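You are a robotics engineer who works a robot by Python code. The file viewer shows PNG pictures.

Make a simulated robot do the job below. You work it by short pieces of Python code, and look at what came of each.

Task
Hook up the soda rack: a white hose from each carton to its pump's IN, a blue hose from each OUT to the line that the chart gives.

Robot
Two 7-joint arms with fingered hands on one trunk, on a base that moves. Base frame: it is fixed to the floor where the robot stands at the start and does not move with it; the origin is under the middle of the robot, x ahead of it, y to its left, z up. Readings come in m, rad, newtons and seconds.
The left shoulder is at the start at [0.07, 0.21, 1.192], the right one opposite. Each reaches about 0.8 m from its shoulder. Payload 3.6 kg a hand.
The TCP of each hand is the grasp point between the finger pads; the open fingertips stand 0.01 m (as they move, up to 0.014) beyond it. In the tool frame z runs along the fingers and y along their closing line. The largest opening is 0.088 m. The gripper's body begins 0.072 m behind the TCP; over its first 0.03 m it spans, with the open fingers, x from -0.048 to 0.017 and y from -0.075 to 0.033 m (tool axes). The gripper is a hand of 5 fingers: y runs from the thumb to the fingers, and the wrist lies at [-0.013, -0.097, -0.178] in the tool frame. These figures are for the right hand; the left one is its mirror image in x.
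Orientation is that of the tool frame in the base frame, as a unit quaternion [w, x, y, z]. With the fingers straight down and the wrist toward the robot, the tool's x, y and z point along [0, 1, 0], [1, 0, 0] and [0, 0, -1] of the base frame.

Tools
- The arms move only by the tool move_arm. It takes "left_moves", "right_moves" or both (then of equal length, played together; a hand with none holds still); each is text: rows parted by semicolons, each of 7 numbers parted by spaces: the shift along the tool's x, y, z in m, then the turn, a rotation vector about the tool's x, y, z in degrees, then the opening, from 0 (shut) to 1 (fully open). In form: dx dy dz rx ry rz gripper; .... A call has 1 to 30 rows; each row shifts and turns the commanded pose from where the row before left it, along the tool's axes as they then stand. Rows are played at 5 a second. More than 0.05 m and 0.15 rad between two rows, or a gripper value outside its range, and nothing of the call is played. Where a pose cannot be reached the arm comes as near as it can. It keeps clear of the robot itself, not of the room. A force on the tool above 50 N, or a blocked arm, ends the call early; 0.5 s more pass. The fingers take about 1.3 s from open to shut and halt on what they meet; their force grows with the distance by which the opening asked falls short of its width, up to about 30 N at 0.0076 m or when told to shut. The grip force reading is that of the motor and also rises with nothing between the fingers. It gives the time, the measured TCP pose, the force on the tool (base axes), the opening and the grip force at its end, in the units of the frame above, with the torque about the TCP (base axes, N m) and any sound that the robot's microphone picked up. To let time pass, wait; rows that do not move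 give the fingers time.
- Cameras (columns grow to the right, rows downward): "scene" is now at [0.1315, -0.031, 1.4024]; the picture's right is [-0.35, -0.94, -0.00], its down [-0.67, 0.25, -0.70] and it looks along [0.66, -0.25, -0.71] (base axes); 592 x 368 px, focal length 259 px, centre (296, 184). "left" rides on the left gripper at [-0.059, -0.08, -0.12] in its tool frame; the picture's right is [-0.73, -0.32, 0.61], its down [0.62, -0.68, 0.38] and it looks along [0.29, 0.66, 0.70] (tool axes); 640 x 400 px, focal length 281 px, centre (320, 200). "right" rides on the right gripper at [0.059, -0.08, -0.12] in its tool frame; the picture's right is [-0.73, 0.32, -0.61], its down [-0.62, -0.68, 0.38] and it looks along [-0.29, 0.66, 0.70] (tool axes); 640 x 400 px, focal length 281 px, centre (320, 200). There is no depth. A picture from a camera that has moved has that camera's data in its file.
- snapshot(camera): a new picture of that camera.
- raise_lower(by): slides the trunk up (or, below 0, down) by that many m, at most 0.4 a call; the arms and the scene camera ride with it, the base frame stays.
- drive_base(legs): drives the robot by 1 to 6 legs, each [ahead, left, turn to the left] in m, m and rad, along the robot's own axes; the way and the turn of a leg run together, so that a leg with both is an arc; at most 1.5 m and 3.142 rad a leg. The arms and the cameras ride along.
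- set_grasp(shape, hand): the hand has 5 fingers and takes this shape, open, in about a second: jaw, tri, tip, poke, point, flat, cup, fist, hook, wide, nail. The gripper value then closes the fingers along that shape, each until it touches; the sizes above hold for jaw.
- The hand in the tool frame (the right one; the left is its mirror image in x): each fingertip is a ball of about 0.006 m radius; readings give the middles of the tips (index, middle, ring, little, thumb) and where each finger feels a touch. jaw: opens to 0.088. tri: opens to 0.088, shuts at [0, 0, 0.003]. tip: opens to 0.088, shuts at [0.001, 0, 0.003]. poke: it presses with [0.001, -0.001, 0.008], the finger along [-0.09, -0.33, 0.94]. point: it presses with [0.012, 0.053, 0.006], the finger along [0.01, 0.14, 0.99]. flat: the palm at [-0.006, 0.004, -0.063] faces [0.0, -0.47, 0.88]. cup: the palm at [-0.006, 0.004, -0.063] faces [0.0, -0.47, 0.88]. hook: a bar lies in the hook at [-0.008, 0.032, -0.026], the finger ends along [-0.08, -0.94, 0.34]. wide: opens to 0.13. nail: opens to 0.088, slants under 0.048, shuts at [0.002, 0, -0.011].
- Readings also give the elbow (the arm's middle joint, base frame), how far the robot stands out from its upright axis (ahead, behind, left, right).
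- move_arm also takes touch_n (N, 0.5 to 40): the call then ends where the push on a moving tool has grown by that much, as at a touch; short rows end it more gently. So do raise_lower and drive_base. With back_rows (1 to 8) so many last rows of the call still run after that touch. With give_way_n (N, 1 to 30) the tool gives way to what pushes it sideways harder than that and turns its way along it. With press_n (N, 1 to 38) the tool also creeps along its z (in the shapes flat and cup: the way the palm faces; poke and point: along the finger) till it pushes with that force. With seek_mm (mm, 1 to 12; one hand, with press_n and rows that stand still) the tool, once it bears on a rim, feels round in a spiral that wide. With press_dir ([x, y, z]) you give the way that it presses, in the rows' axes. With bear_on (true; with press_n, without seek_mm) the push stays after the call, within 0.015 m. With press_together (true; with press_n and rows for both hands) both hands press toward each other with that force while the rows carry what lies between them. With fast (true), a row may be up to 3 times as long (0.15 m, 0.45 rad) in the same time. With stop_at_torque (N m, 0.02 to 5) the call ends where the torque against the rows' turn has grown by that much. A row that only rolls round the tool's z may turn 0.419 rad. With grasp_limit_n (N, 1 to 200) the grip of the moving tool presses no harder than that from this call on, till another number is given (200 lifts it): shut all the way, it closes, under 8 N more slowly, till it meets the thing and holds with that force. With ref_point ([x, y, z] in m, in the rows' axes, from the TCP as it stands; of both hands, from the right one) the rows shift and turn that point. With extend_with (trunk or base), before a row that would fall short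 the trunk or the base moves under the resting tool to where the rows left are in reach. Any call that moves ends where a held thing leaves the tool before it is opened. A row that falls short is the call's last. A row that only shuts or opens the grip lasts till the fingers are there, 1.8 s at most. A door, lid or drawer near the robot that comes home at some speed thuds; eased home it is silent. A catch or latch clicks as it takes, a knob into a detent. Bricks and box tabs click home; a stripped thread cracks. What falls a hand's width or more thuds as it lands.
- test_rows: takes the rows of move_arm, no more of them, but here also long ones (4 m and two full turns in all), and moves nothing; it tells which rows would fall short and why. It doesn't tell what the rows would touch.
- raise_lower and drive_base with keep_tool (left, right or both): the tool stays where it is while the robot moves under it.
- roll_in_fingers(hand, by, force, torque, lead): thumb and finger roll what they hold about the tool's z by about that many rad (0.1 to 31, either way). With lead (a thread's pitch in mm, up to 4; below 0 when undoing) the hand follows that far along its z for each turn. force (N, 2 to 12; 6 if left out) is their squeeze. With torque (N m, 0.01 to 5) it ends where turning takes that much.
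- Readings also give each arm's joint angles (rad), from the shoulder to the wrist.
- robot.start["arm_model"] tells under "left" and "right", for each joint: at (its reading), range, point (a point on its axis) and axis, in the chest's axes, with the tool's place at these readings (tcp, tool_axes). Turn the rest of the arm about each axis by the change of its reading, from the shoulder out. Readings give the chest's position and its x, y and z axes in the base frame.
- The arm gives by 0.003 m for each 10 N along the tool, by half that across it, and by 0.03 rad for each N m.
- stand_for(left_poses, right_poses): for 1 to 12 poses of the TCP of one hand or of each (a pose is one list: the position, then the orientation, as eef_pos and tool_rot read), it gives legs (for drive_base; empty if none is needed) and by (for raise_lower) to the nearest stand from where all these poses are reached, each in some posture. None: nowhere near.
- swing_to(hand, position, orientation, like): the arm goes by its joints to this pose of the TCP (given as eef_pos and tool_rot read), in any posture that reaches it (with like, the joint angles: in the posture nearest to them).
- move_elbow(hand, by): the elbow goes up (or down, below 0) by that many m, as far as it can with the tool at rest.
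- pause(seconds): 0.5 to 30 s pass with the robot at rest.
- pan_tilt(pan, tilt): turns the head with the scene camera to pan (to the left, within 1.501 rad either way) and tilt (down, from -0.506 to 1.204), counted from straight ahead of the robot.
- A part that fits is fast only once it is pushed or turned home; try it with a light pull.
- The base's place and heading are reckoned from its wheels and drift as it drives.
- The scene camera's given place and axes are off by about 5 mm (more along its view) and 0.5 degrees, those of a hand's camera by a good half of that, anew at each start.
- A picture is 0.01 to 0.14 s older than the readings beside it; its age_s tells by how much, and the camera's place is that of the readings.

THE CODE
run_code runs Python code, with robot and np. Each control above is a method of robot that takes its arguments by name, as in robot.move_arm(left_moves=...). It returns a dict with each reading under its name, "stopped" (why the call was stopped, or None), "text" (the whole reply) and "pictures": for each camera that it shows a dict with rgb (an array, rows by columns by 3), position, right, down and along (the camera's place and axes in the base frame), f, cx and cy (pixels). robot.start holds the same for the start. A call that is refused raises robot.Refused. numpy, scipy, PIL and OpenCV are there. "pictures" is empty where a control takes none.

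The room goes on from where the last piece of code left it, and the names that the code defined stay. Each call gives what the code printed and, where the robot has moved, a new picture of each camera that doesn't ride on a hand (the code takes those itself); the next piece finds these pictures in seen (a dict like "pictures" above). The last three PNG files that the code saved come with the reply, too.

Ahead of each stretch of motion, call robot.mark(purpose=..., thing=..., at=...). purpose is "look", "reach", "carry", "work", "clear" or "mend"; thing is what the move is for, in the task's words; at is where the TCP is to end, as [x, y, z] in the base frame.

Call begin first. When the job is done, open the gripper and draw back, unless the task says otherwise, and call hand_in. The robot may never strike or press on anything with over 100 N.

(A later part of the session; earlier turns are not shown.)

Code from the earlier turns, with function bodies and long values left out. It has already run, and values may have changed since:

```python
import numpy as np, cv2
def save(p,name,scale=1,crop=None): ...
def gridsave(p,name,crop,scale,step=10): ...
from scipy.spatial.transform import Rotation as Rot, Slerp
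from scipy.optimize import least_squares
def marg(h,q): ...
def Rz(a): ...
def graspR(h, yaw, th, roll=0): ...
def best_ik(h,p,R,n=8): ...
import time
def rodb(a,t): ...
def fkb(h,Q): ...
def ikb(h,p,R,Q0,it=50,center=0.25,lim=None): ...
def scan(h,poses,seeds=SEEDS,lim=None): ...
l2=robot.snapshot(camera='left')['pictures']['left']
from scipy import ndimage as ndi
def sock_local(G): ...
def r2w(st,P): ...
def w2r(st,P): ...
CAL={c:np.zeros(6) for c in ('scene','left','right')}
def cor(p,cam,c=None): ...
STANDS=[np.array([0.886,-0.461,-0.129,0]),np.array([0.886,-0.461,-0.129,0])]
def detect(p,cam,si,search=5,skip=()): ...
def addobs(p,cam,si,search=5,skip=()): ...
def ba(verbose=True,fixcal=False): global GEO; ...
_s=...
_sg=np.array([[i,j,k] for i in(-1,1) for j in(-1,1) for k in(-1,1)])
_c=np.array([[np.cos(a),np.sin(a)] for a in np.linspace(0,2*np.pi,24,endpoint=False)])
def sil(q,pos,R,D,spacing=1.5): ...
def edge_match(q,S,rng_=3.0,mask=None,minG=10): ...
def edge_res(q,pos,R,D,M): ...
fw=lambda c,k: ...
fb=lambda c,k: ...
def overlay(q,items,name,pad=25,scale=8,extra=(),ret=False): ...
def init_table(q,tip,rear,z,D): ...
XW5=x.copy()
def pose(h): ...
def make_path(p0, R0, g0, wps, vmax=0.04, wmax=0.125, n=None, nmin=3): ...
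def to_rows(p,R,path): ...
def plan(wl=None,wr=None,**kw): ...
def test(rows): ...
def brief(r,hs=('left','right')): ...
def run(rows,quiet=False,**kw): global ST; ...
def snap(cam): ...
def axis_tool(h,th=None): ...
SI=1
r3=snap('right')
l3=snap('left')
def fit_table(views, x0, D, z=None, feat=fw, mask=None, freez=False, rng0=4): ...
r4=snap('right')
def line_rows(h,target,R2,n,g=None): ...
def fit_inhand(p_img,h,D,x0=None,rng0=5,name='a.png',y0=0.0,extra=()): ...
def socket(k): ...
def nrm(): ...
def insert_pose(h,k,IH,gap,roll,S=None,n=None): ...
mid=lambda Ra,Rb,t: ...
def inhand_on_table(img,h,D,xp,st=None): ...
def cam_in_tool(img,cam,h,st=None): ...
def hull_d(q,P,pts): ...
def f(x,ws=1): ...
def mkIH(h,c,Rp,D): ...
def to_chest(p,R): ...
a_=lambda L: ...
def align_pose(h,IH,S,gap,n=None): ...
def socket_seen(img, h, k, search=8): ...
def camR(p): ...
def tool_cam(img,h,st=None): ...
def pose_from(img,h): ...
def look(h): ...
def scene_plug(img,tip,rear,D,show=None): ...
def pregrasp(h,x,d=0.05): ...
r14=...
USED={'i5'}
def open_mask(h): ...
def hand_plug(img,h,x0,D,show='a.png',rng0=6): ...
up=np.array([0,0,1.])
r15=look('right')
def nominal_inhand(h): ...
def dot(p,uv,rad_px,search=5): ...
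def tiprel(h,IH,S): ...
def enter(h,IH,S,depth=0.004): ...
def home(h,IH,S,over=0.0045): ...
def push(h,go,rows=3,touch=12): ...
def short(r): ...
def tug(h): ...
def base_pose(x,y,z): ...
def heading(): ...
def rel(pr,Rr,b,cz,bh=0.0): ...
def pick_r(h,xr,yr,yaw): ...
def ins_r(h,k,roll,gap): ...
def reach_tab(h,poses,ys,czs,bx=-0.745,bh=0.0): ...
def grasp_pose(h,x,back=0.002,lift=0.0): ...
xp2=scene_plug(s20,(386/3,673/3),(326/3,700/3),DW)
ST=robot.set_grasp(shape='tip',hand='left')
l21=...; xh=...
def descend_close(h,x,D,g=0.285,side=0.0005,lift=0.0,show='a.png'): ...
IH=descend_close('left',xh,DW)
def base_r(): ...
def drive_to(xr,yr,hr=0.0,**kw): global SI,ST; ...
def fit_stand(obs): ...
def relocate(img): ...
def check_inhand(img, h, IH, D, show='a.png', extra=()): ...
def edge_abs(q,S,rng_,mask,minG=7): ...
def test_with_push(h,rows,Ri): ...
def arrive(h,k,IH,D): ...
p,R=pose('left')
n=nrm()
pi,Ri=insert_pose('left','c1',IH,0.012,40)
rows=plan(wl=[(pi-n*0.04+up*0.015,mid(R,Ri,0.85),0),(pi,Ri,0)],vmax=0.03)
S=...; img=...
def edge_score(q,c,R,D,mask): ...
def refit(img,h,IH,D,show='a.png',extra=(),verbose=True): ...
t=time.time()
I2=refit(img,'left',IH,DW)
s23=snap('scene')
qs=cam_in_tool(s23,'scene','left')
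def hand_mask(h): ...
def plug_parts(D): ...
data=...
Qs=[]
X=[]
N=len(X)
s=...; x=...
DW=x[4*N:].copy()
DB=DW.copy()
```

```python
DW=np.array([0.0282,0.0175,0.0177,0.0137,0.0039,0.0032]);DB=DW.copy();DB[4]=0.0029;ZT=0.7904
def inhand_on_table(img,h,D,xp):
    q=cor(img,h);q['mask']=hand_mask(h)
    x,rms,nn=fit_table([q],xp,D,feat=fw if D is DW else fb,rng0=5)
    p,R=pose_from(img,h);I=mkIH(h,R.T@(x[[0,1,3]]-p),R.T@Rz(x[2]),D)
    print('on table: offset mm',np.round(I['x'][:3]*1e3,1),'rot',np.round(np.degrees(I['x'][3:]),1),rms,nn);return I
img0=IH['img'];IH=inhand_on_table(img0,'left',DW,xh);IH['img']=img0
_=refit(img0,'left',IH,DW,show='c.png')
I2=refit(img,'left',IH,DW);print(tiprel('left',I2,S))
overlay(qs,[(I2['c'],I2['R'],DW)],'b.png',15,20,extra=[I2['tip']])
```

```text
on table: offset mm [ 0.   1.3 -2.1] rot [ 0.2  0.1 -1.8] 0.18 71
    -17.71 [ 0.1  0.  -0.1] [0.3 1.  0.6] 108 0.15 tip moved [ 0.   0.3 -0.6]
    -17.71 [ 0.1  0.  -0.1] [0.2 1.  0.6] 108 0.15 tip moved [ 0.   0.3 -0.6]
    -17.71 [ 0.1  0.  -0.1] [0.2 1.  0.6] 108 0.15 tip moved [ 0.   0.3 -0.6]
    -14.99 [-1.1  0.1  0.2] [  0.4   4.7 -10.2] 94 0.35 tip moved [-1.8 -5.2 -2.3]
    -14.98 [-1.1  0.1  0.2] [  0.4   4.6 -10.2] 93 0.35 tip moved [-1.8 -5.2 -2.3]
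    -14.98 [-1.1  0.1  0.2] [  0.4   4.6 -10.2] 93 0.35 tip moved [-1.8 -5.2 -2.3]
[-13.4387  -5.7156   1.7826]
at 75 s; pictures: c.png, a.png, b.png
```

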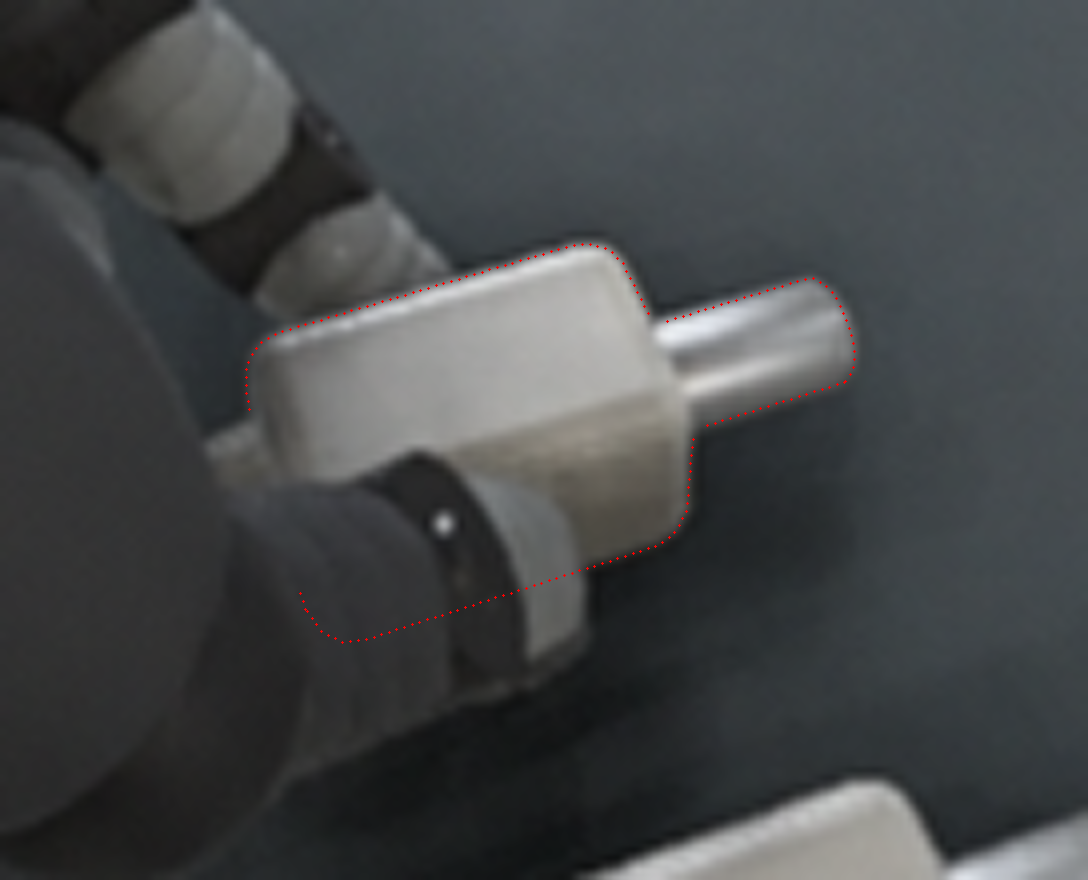

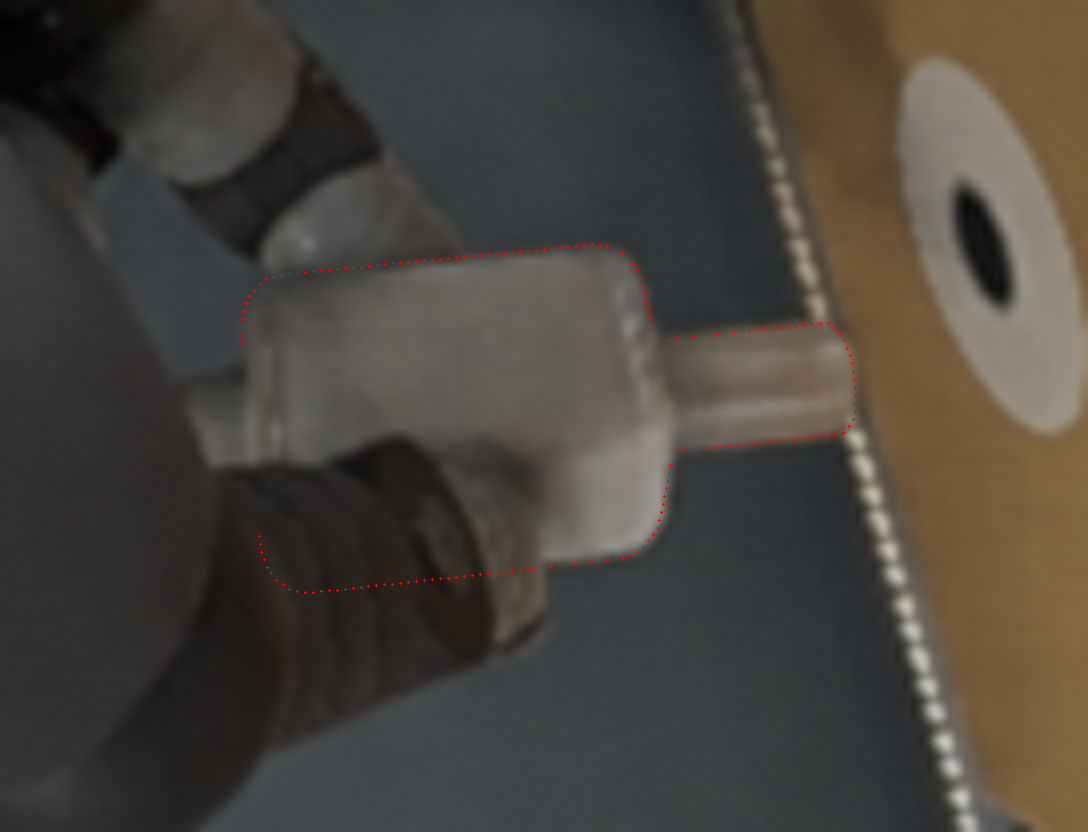

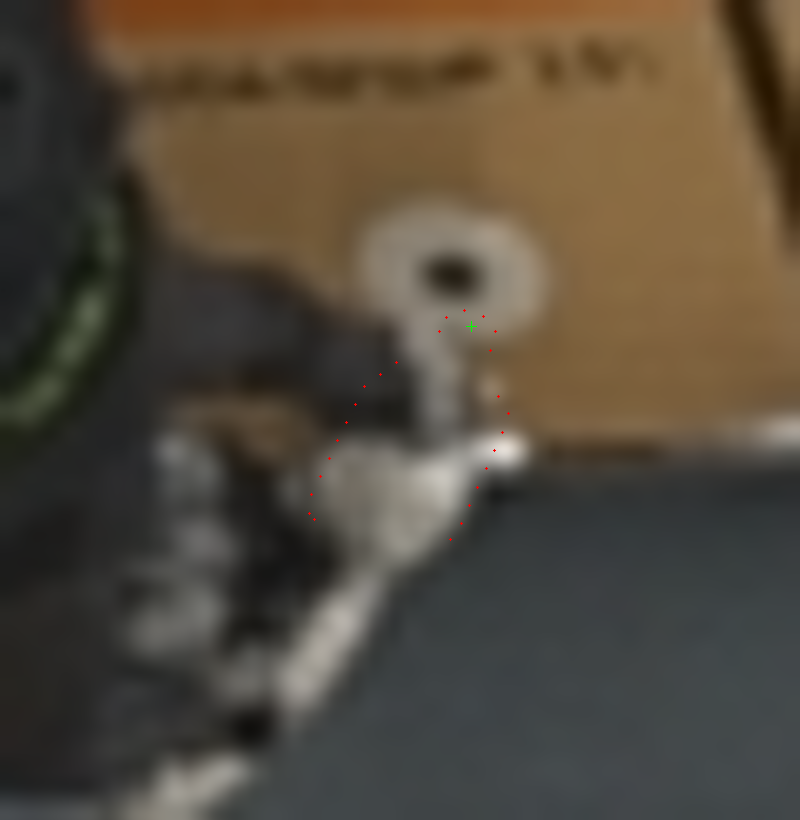

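```python
def line_up(h,k,IH,D,S,gap=0.005):
    pi,Ri=align_pose(h,IH,S,gap);p,R=pose(h)
    nrow=max(2,int(np.ceil(max(np.linalg.norm(pi-p)/0.006,Rot.from_matrix(R.T@Ri).magnitude()/0.08))))
    r=run(line_rows(h,pi,Ri,nrow),quiet=True);short(r)
    img=look(h);S=socket_seen(img,h,k);p,R=pose(h)
    I2=refit(img,h,IH,D,extra=[R.T@(S-p)],verbose=False)
    a=Rz(STANDS[SI][2]).T@R@I2['a'];print('refit rot',I2['rot'].round(1),'rms',round(I2['rms'],2),'tip rel',tiprel(h,I2,S).round(1),'axis off deg',np.degrees(a[1:]).round(1),'F',r[h+'_contact_force'])
    return S,I2,img
S,I3,img=line_up('left','c1',I2,DW,S)
s24=snap('scene');qs=cam_in_tool(s24,'scene','left');overlay(qs,[(I3['c'],I3['R'],DW)],'b.png',15,20,extra=[I3['tip']])
```

```text
socket shift mm [-0.8 -0.6 -0.1]
refit rot [-0.6  2.   8.5] rms 0.32 tip rel [-3.8  4.6 -3.5] axis off deg [ 5.4 -7. ] F [-0.7, 0.6, -0.5]
at 79 s; pictures: scene, a.png, b.png
```

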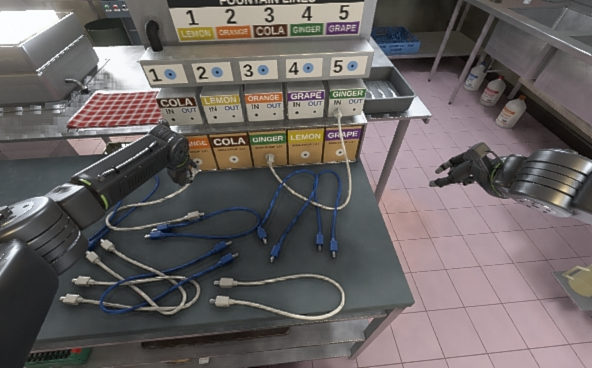

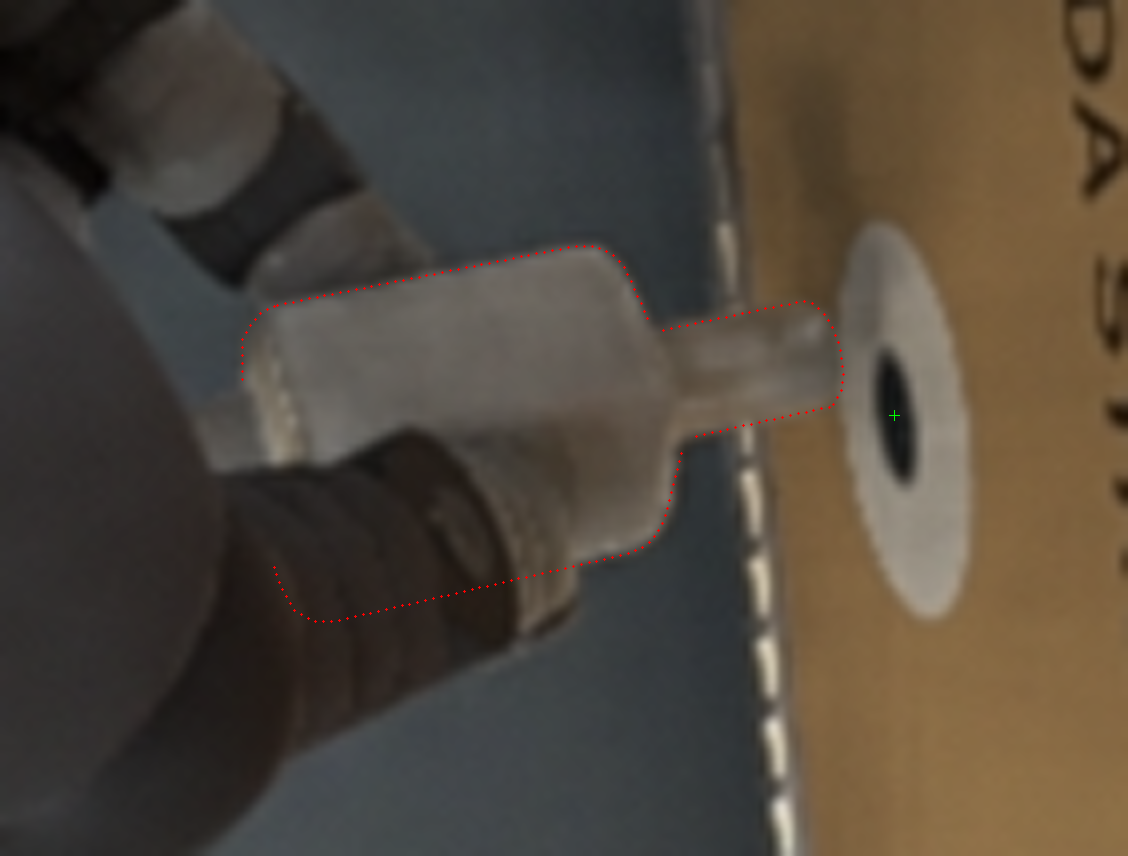

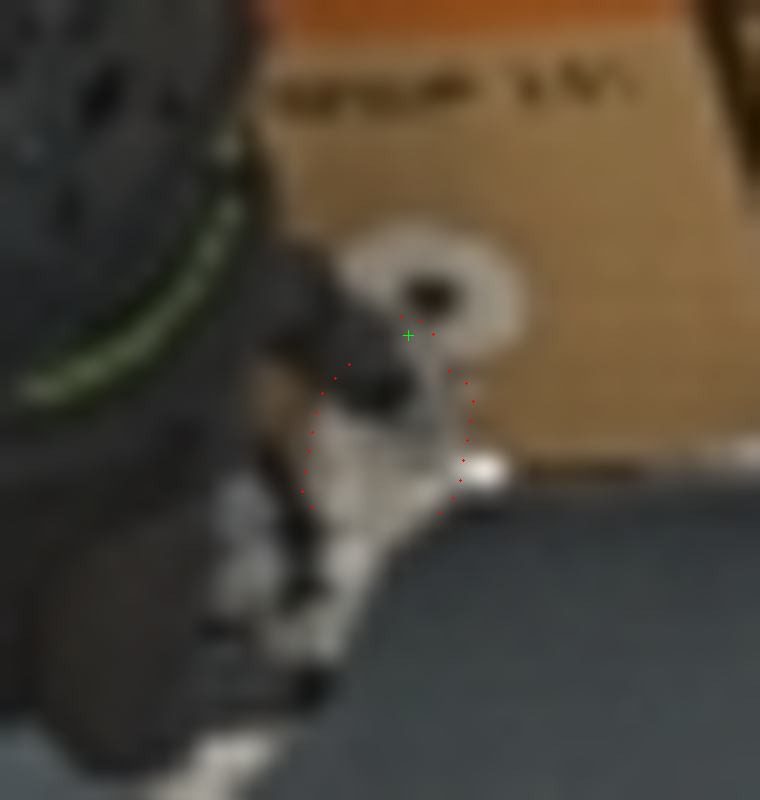

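```python
img=look('left');S=socket_seen(img,'left','c1');p,R=pose('left')
I4=refit(img,'left',IH,DW,extra=[R.T@(S-p)],show='c.png');print(tiprel('left',I4,S))
IHg=IH;IH=I4
robot.mark(purpose='work',thing='white hose plug into the ORANGE carton',at=(p+n*0.018).tolist())
def enter(h,IH,S,depth=0.004):
    n=nrm();p,R=pose(h);g0=max(0.0035,min(0.005,-tiprel(h,IH,S)[0]*1e-3));pi,Ri=align_pose(h,IH,S,g0)
    k=max(2,int(np.ceil(max(np.linalg.norm(pi-p)/0.005,Rot.from_matrix(R.T@Ri).magnitude()/0.06))));sl=Slerp([0,1],Rot.from_matrix(np.array([R,Ri])))
    t0=p+R@IH['tip'];t1=pi+Ri@IH['tip'];path=[]
    for i in range(k):
        t=(i+1)/k;d=t1-t0;dn=(d@n)*n;tl=min(1,t*1.5);Rk=sl(tl).as_matrix();path.append((t0+dn*t+(d-dn)*tl-Rk@IH['tip'],Rk,0))
    m=int(np.ceil((g0+depth)/0.0022))
    path+=[(pi+n*(g0+depth)*(i+1)/m,Ri,0) for i in range(m)]
    r=run({h:to_rows(p,R,path)},quiet=True,touch_n=4);short(r)
    d=tiprel(h,IH,S);print('enter:',(r['stopped'] or 'ran through')[:30],'tip rel',d.round(1),'F',r[h+'_contact_force'],[l for l in r['text'].split('\n') if 'heard' in l])
    return r,d
def closeup(h,name):
    img=look(h);gridsave(img,name,(220,195,360,295) if h=='right' else (280,195,420,295),8,5);return img
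r,d=enter('left',IH,S);img=closeup('left','a.png')
```

```text
socket shift mm [-0.9 -0.7 -0.1]
    -12.85 [-0.8  0.6  0. ] [ 1.6  6.2 -9.8] 82 0.35 tip moved [-1.6 -4.4 -3.3]
    -12.84 [-0.8  0.6  0. ] [ 1.7  6.2 -9.8] 82 0.34 tip moved [-1.6 -4.4 -3.3]
    -12.84 [-0.8  0.6  0. ] [ 1.7  6.2 -9.8] 82 0.34 tip moved [-1.6 -4.4 -3.3]
[-4.3947  0.7254 -1.0955]
enter: ran through tip rel [3.4 0.1 2.7] F [-1.6, 1.4, 0.3] []
at 84 s; pictures: scene, c.png, a.png
```

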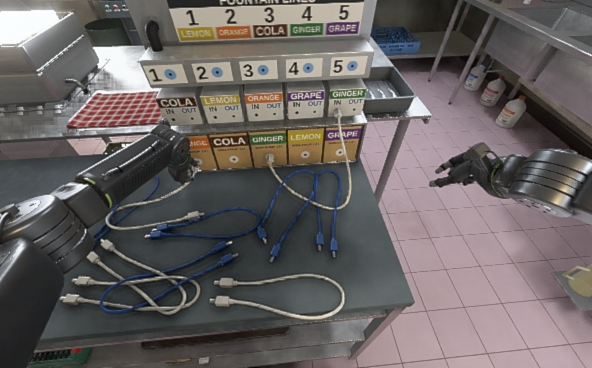

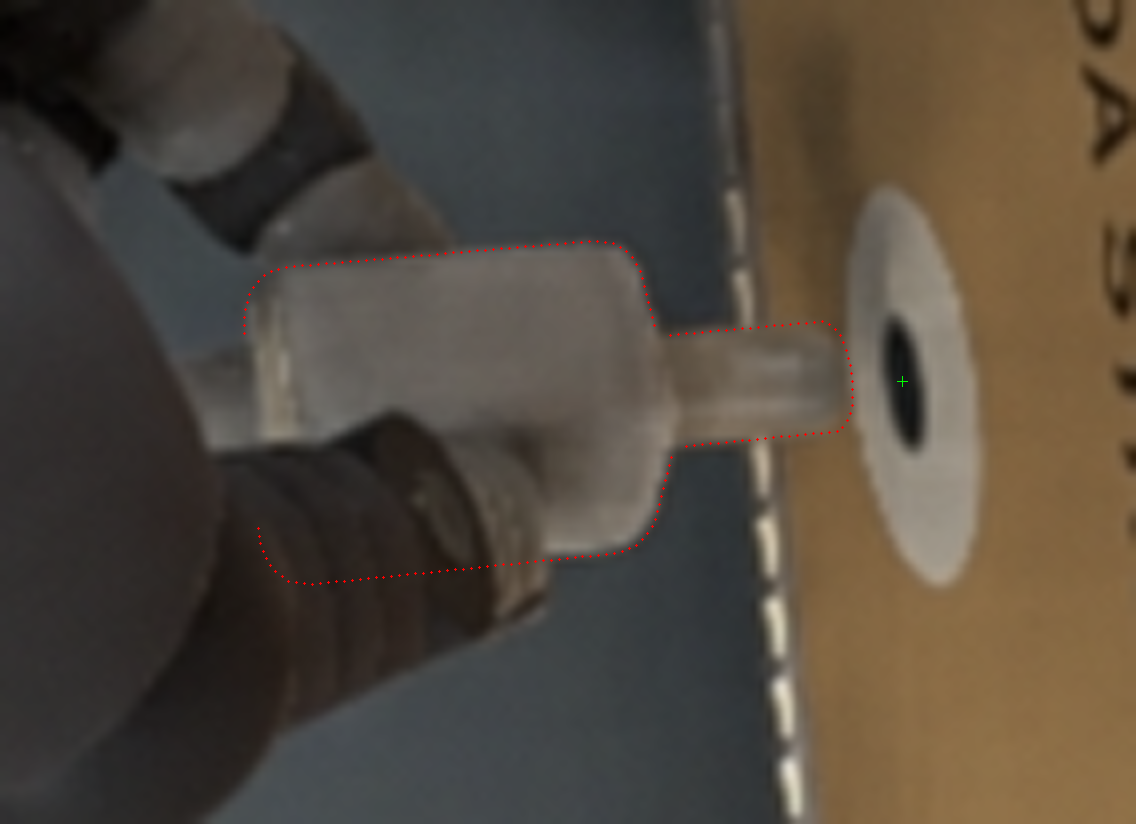

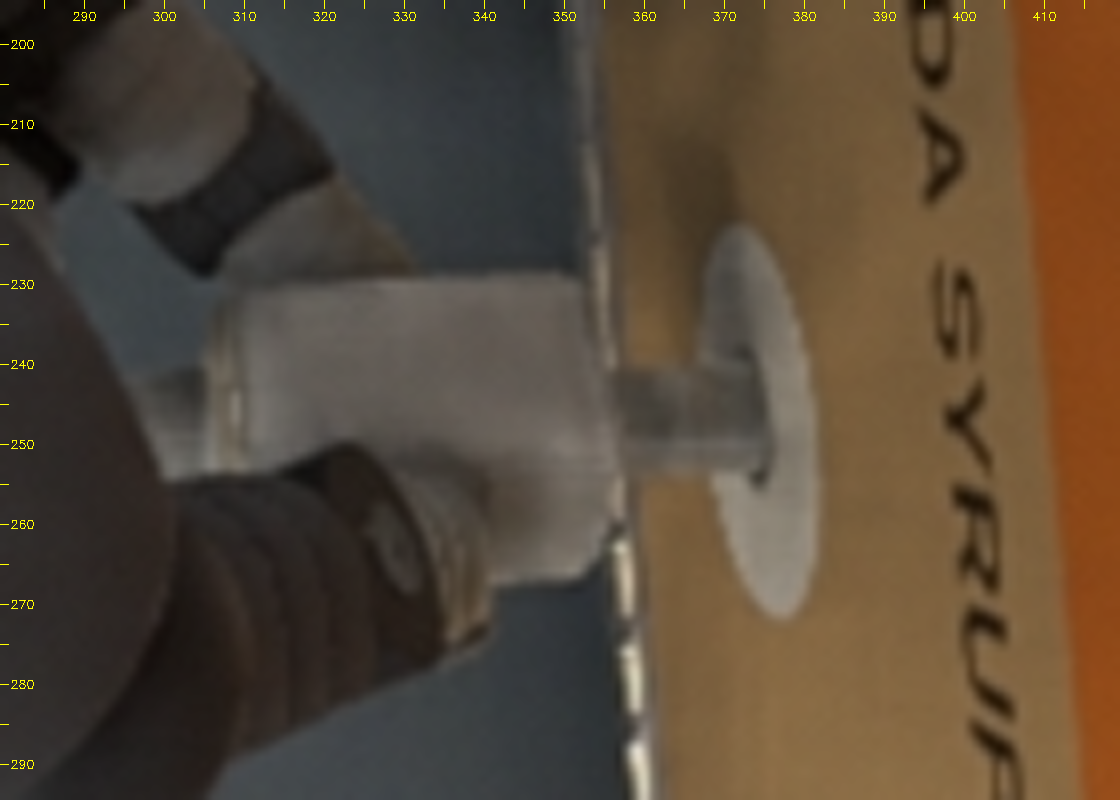

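```python
def home(h,IH,S,over=0.008):
    n=nrm();p,R=pose(h);d=tiprel(h,IH,S)*1e-3;go=0.014-d[0]+over
    lat=-Rz(STANDS[SI][2])@np.r_[0,np.clip(d[1:]*0.5,-0.0015,0.0015)]
    r=run(line_rows(h,p+n*go+lat,R,max(3,int(np.ceil(go/0.003)))),quiet=True,touch_n=18);short(r)
    heard=[l for l in r['text'].split('\n') if 'heard' in l]
    d=tiprel(h,IH,S);print('home:',(r['stopped'] or 'ran through')[:30],'tip rel',d.round(1),'F',r[h+'_contact_force'],heard)
    return r,d,heard
r,d,heard=home('left',IH,S);img=closeup('left','a.png')
```

```text
home: stopped in row 7 (left hand):  tip rel [16.6 -1.4  2.8] F [-8.4, 2.0, 3.3] []
at 86 s; pictures: scene, a.png
```

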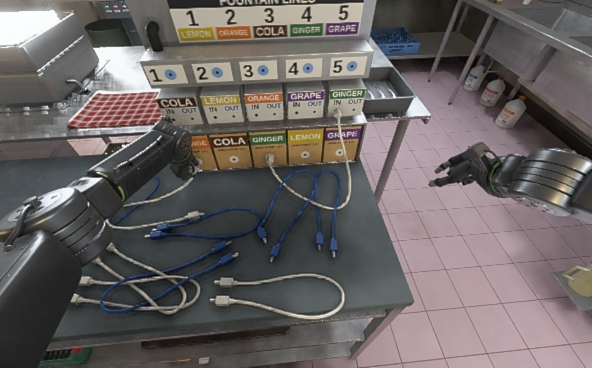

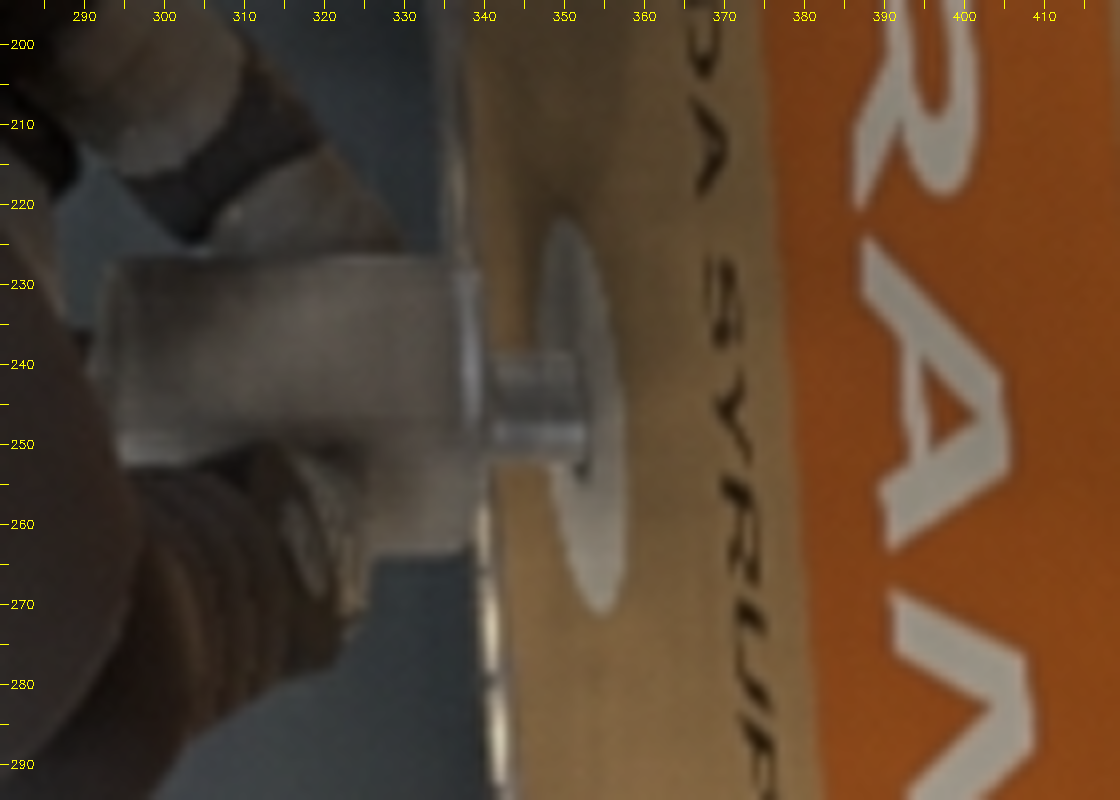

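```python
print(r['text']);save(img,'a.png',2);s25=snap('scene');gridsave(s25,'b.png',(140,100,240,200),10,5)
p,R=pose('left');print(w2r(STANDS[SI],cor(img,'left')['position']),Rz(STANDS[SI][2]).T@R)
```

```text
time_s: 85.9
left_eef_pos: [0.9151, -0.2538, 0.8448]
left_tool_rot: [0.276, -0.152, 0.897, -0.309]
left_contact_force: [-8.4, 2.0, 3.3]
left_wrist_torque: [0.03, 0.13, 0.14]
left_gripper_width: 0.0117
left_grip_force: 30.2
left_shape: tip
left_fingertips: [[-0.0005, 0.0169, 0.0036], [0.0069, -0.0017, -0.0486], [0.0217, -0.0032, -0.0555], [0.0314, -0.0048, -0.0594], [0.0094, -0.0021, -0.0018]]
left_touch: [[-0.0002, 0.0138, 0.0037], -, -, -, [0.0075, 0.0, -0.0008]]
left_joint angles: [1.208, 0.36, -1.342, 0.695, 0.979, -1.042, 2.618]
left_elbow: [0.5413, -0.15, 1.0845]
right_eef_pos: [0.5785, -0.7849, 0.999]
right_tool_rot: [-0.11, 0.889, 0.345, 0.281]
right_contact_force: [-0.6, -0.2, 0.0]
right_wrist_torque: [-0.02, -0.04, -0.02]
right_gripper_width: 0.0282
right_grip_force: 0.0
right_shape: tip
right_fingertips: [[-0.0001, 0.0211, 0.0031], [-0.0061, -0.0031, -0.0392], [-0.0207, -0.0062, -0.0469], [-0.0314, -0.0067, -0.0519], [-0.0003, -0.021, 0.0031]]
right_joint angles: [1.484, 1.628, -1.656, 2.309, 0.738, -0.873, 1.908]
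right_elbow: [0.1678, -0.9173, 1.1813]
left joints allow a turn about the tool's z of: [1.745, -0.175]
trunk travel left (down, up): [-0.719, 0.221]
robot x, y, heading: [0.1553, -0.3917, -0.132]
stands out: [0.741, 0.267, 0.358, 0.585]
chest position: [0.1586, -0.3927, 1.1831]
chest axes: [[0.9912, -0.1325, -0.0006], [0.1325, 0.9912, 0.0007], [0.0005, -0.0008, 1.0]]
head pan, tilt: [-0.098, 0.841]
stopped in row 7 (left hand): the force on the tool changed by as much as was asked; the commanded pose now lies on the row's line, as far along as the tool got
[-0.033   0.2412  0.9961] [[-0.7291 -0.2095  0.6516]
 [-0.5537  0.7402 -0.3816]
 [-0.4024 -0.6389 -0.6556]]
at 86 s; pictures: a.png, b.png
```

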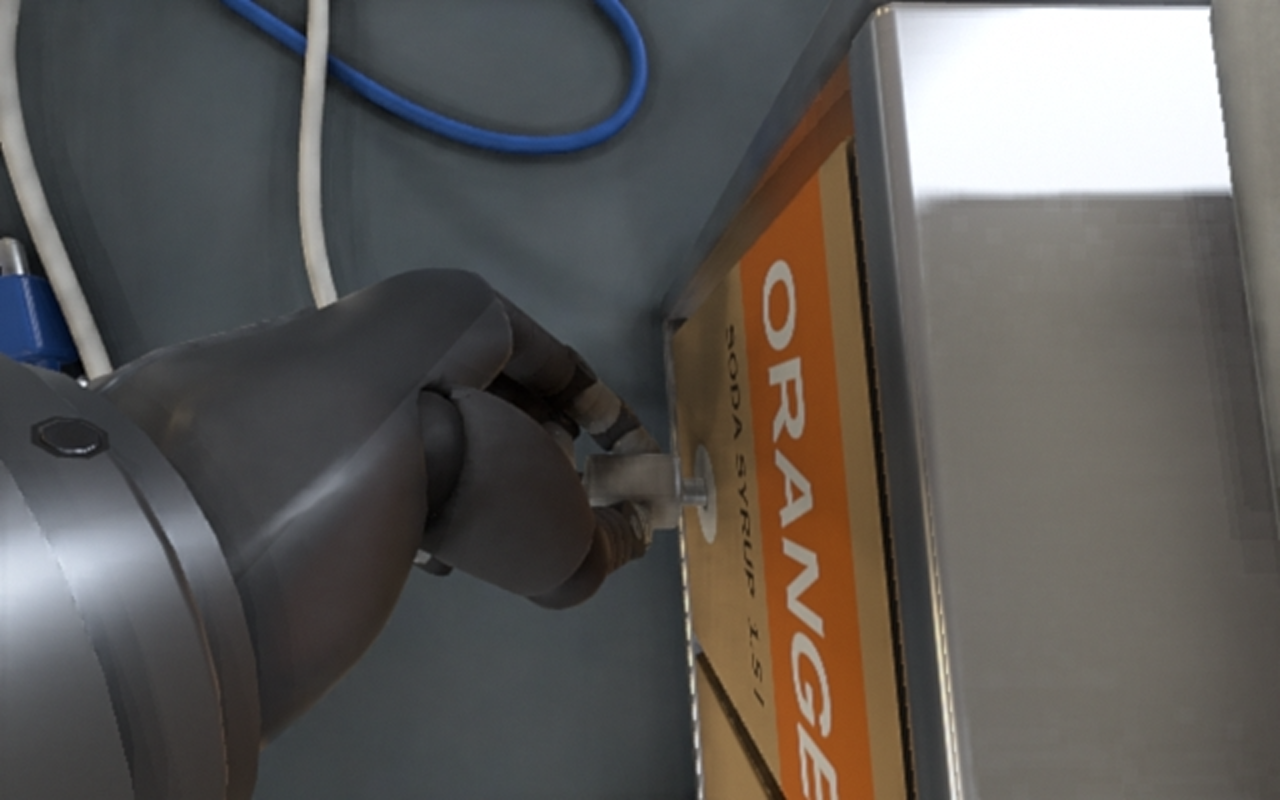

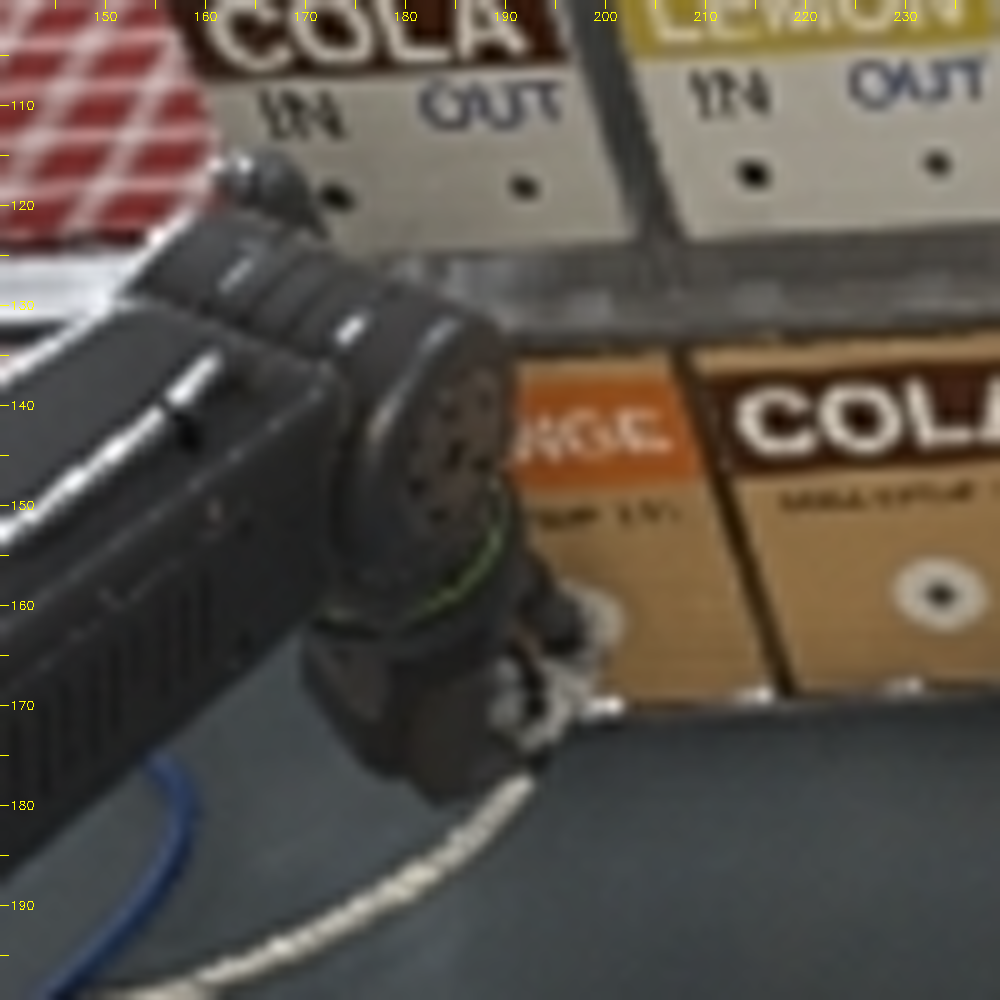

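```python
def fit_in_socket(img,h,S,D,I0,show='a.png',mask=None):
    q=tool_cam(img,h);p,R=pose_from(img,h);St=R.T@(S-p);ft=np.array(ST[h+'_fingertips']);cm=(ft[0]+ft[4])/2
    nt=R.T@nrm();mask=mask or hand_mask(h)
    v=np.cross(I0['a'],nt);Rb=Rot.from_rotvec(v).as_matrix()@I0['R']
    def PR(x):
        Rr=Rb@Rot.from_rotvec(x[3:]).as_matrix();return St+Rr@np.array([x[0]-D[0]/2-D[3],x[1],x[2]]),Rr
    cand=sorted([(-edge_score(q,*PR(np.r_[d,0,0,0,a,b]),D,mask),d,a,b) for d in np.arange(0.002,0.0145,0.0015) for a in np.radians(np.arange(-20,21,5)) for b in np.radians(np.arange(-15,16,5))])
    out=[]
    for _,d,a,b in cand[:4]:
        x=np.r_[d,0,0,0,a,b]
        for it in range(5):
            M=edge_abs(q,sil(q,*PR(x),D,1.0),2.5 if it<3 else 1.5,lambda u:mask(u),minG=4)
            f=lambda x:np.r_[edge_res(q,*PR(x),D,M),x[1:3]/0.0006,x[3:]/[0.1,0.4,0.4],(PR(x)[0]-cm)@PR(x)[1][:,1]/0.0008]
            s=least_squares(f,x,loss='soft_l1',f_scale=0.5,x_scale=[1e-3]*3+[.03]*3);x=s.x
        c,Rr=PR(x);Rk=Rz(STANDS[SI][2]).T
        out.append((-edge_score(q,c,Rr,D,mask),x,c,Rr))
        print(round(out[-1][0],1),'depth',round(x[0]*1e3,1),'axis off deg (left,up)',np.degrees((Rk@R@Rr[:,0])[1:]).round(1),'centre rel',(Rk@(p+R@c-S)*1e3).round(1),'pinch in plug',(Rr.T@(ft[0]-c)*1e3).round(1),(Rr.T@(ft[4]-c)*1e3).round(1))
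    out.sort(key=lambda t:t[0]);_,x,c,Rr=out[0];overlay(q,[(c,Rr,D)],show,30,8,extra=[St]);return mkIH(h,c,Rr,D)
mk=lambda u:(u[0]<297) or (u[0]<327 and u[1]>247) or (303<u[0]<330 and u[1]<232) or u[0]>350
I5=fit_in_socket(img,'left',S,DW,IH,mask=mk)
```

```text
-10.8 depth 8.0 axis off deg (left,up) [-2.9 11.2] centre rel [-19.3   1.9  -4.4] pinch in plug [ 3.3 10.9  2.4] [ -0.1 -10.9   3.3]
-10.8 depth 8.0 axis off deg (left,up) [-2.9 11.2] centre rel [-19.3   1.9  -4.4] pinch in plug [ 3.3 10.9  2.4] [ -0.1 -10.9   3.3]
-10.8 depth 8.0 axis off deg (left,up) [-2.9 11.3] centre rel [-19.2   1.9  -4.4] pinch in plug [ 3.3 10.9  2.4] [ -0.1 -10.9   3.3]
-9.8 depth 9.6 axis off deg (left,up) [-4.8 -4.2] centre rel [-18.1   2.3   1. ] pinch in plug [ 3.2 12.7 -3.1] [-3.  -8.4 -0.8]
at 86 s; pictures: a.png
```

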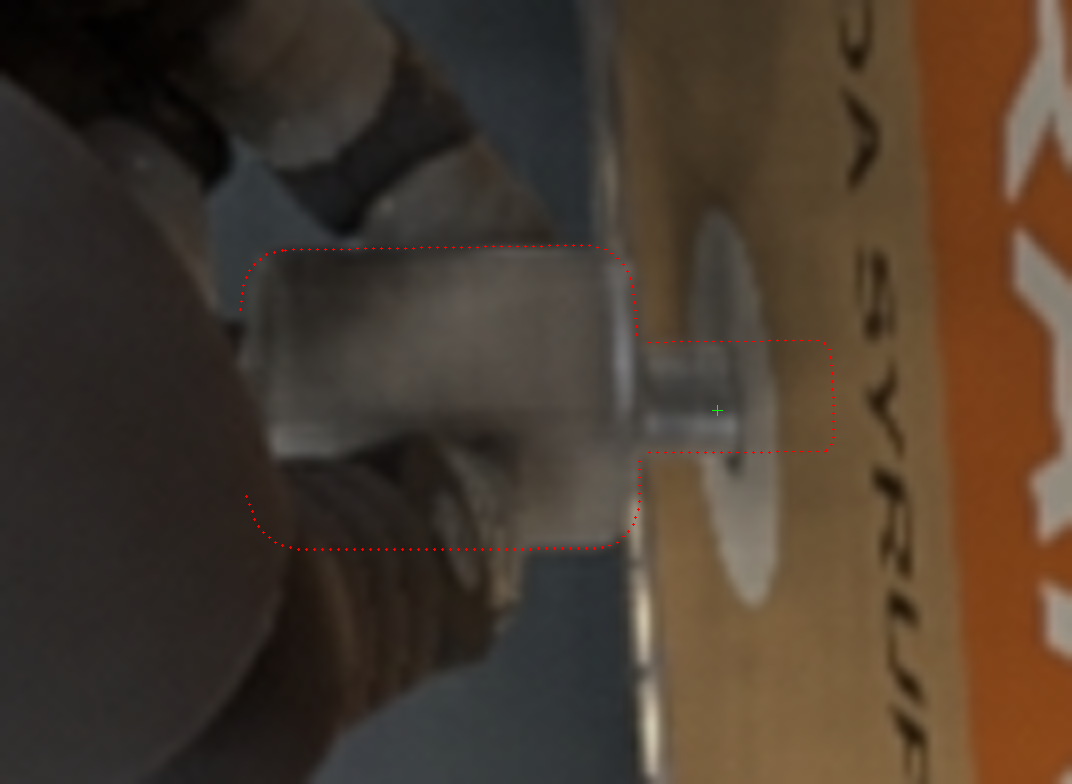

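```python
robot.mark(purpose='mend',thing='white hose plug cocked in the ORANGE carton',at=(pose('left')[0]).tolist())
p,R=pose('left');Rk=Rz(STANDS[SI][2])
r=run(line_rows('left',p+Rk@[-0.008,-0.001,0.001],R,3));print(np.array(r['left_fingertips'])[[0,4]])
img=look('left');S=socket_seen(img,'left','c1') if False else S
I5=fit_in_socket(img,'left',S,DW,IH,mask=lambda u:(u[0]<297) or (u[0]<336 and u[1]>247) or (303<u[0]<332 and u[1]<232) or u[0]>358)
```

```text
t 87.0 stopped: None
  left [0.9114, -0.2534, 0.844] F [4.3, 2.0, 3.0] T [0.05, -0.02, 0.0] w 0.0116 gf 29.5 q [1.196, 0.401, -1.347, 0.784, 0.955, -1.049, 2.665]
  > left_touch: [[-0.0005, 0.0147, 0.0036], -, -, -, [0.0064, -0.0011, -0.0004]]
  > left joints allow a turn about the tool's z of: [1.745, -0.349]
[[-0.0008  0.0171  0.0039]
 [ 0.0062 -0.0046 -0.0011]]
-10.3 depth 6.4 axis off deg (left,up) [-2.3 18.4] centre rel [-20.3   1.3  -6.7] pinch in plug [0.7 8.6 5.4] [  2.2 -14.7   6.2]
-10.8 depth 6.4 axis off deg (left,up) [-2.4 19. ] centre rel [-20.2   1.4  -6.9] pinch in plug [0.7 8.5 5.5] [  2.3 -14.8   6.3]
-10.5 depth 6.5 axis off deg (left,up) [-1.9 14.5] centre rel [-20.6   1.3  -5.3] pinch in plug [0.8 9.5 4.2] [  1.1 -13.8   5.4]
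-10.3 depth 6.4 axis off deg (left,up) [-2.3 18.4] centre rel [-20.3   1.3  -6.7] pinch in plug [0.7 8.6 5.4] [  2.2 -14.7   6.2]
at 87 s; pictures: scene, a.png
```

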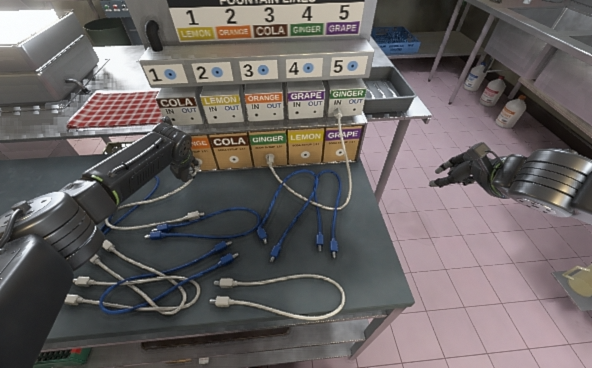

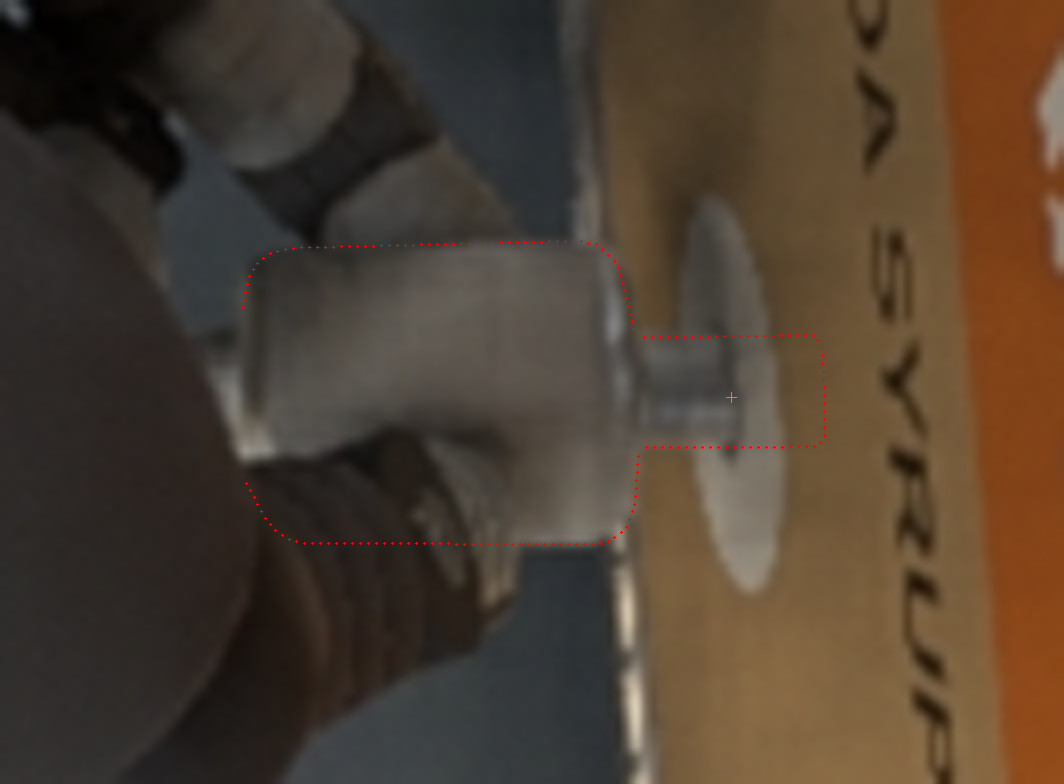

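```python
p,R=pose('left')
rows=line_rows('left',p+Rk@[0.003,0.0015,0.004],R,2);rows['left']+=['0 0 0 0 0 0 0']*2
r=run(rows);print(np.array(r['left_fingertips'])[[0,4]],Rk.T@r['left_mean force'],Rk.T@(pose('left')[0]-p))
img=look('left')
I5=fit_in_socket(img,'left',S,DW,IH,mask=lambda u:(u[0]<297) or (u[0]<336 and u[1]>247) or (303<u[0]<332 and u[1]<232) or u[0]>358)
```

```text
t 87.8 stopped: None
  left [0.9129, -0.2521, 0.8469] F [0.9, 1.4, -3.4] T [0.03, 0.03, 0.06] w 0.0115 gf 29.7 q [1.201, 0.396, -1.342, 0.768, 0.962, -1.052, 2.651]
  > left_mean force: [1.42, 1.2, -2.06]
  > left_touch: [[-0.0009, 0.0145, 0.0042], -, -, -, [0.0074, -0.0005, -0.0008]]
  > right_mean force: [-0.15, 0.05, 0.03]
  > left joints allow a turn about the tool's z of: [1.745, -0.349]
[[-0.0008  0.0171  0.0039]
 [ 0.0078 -0.0022 -0.0004]] [ 1.2371  1.3878 -2.06  ] [0.0023 0.0008 0.0036]
-8.9 depth 6.2 axis off deg (left,up) [-4.3  9.6] centre rel [-21.3   1.4  -3.5] pinch in plug [ 2.2 10.2  3.4] [  0.3 -11.3   3.6]
-8.9 depth 6.2 axis off deg (left,up) [-4.2  9.6] centre rel [-21.3   1.3  -3.5] pinch in plug [ 2.2 10.2  3.4] [  0.3 -11.2   3.7]
-8.9 depth 6.3 axis off deg (left,up) [-4.4 10.2] centre rel [-21.2   1.4  -3.7] pinch in plug [ 2.1 10.2  3.3] [  0.4 -11.3   4. ]
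-8.9 depth 6.3 axis off deg (left,up) [-4.6  9.8] centre rel [-21.2   1.4  -3.6] pinch in plug [ 2.1 10.3  3.2] [  0.3 -11.2   3.9]
at 88 s; pictures: scene, a.png
```

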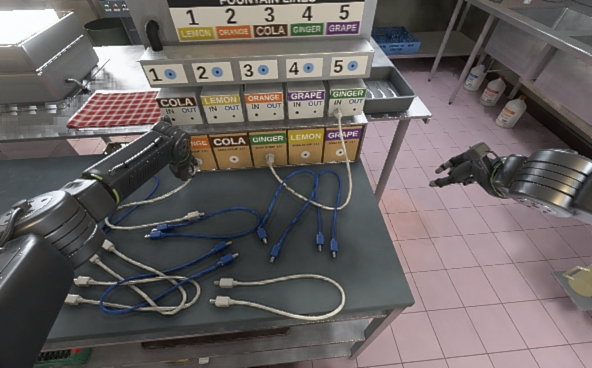

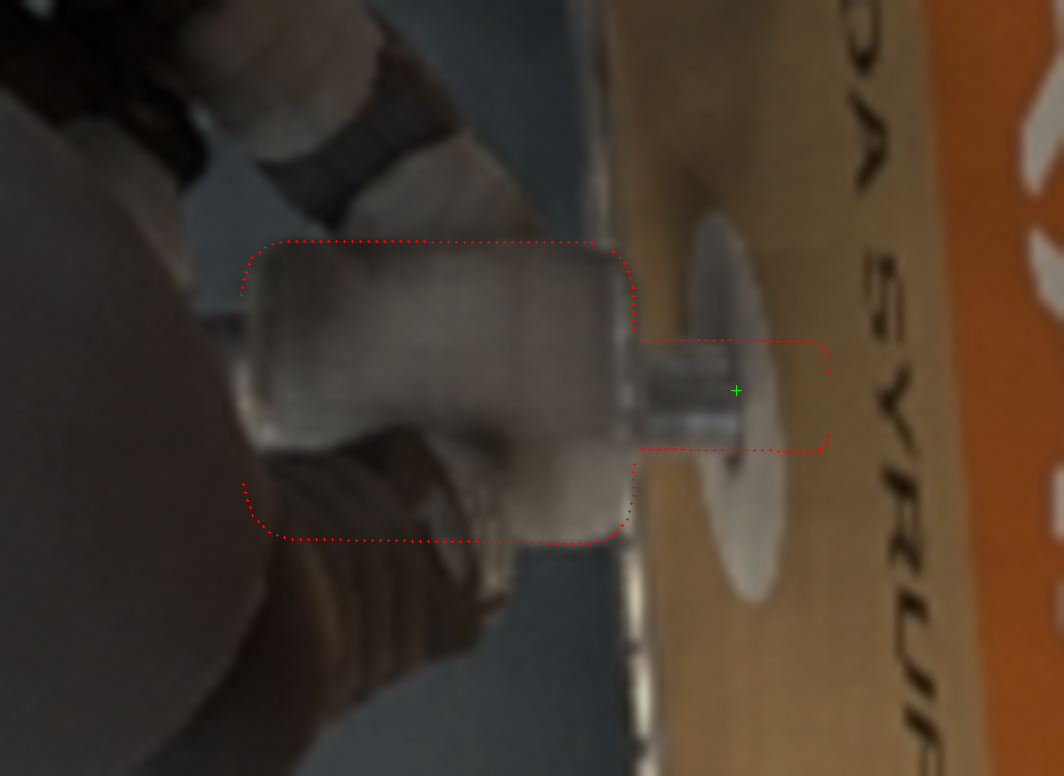

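```python
Inom={h:mkIH(h,*nominal_inhand(h),DW) for h in ('left','right')}
pi,Ri=insert_pose('left','c1',Inom['left'],-0.0062,40,S=S);p,R=pose('left');print(Rk.T@(pi-p),Rot.from_matrix(R.T@Ri).as_rotvec(degrees=True))
rows={'left':['0 0 0 0 0 0 0.31']+line_rows('left',pi,Ri,3,g=0.31)['left']}
r=run(rows);print(np.array(r['left_fingertips'])[[0,4]])
img=look('left');p,R=pose('left')
I5=fit_in_socket(img,'left',S,DW,Inom['left'],mask=lambda u:(u[0]<303) or (u[0]<362 and u[1]>270) or (303<u[0]<335 and u[1]<240) or u[0]>374)
```

```text
[-0.0078  0.0014 -0.0056] [6.6265 6.5907 9.5188]
t 90.3 stopped: None
  left [0.9045, -0.251, 0.84] F [0.9, 0.7, -0.4] T [0.02, -0.03, -0.01] w 0.0276 gf 0.0 q [1.154, 0.494, -1.318, 0.88, 1.009, -0.946, 2.421]
  > left joints allow a turn about the tool's z of: [1.396, -0.349]
[[-0.0004  0.02    0.0034]
 [-0.0001 -0.0197  0.0019]]
-12.8 depth 7.0 axis off deg (left,up) [-5.2  6.4] centre rel [-20.5   2.4  -2.5] pinch in plug [-5.1 14.9 -1.5] [ -0.6 -24.    4.7]
-12.8 depth 7.0 axis off deg (left,up) [-5.2  6.4] centre rel [-20.5   2.4  -2.5] pinch in plug [-5.1 15.  -1.6] [ -0.7 -24.    4.9]
-12.8 depth 7.0 axis off deg (left,up) [-5.2  6.3] centre rel [-20.5   2.4  -2.5] pinch in plug [-5.1 15.  -1.5] [ -0.7 -24.    4.7]
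-12.8 depth 7.0 axis off deg (left,up) [-5.2  6.4] centre rel [-20.5   2.4  -2.5] pinch in plug [-5.1 15.  -1.6] [ -0.7 -24.    4.9]
at 90 s; pictures: scene, a.png
```

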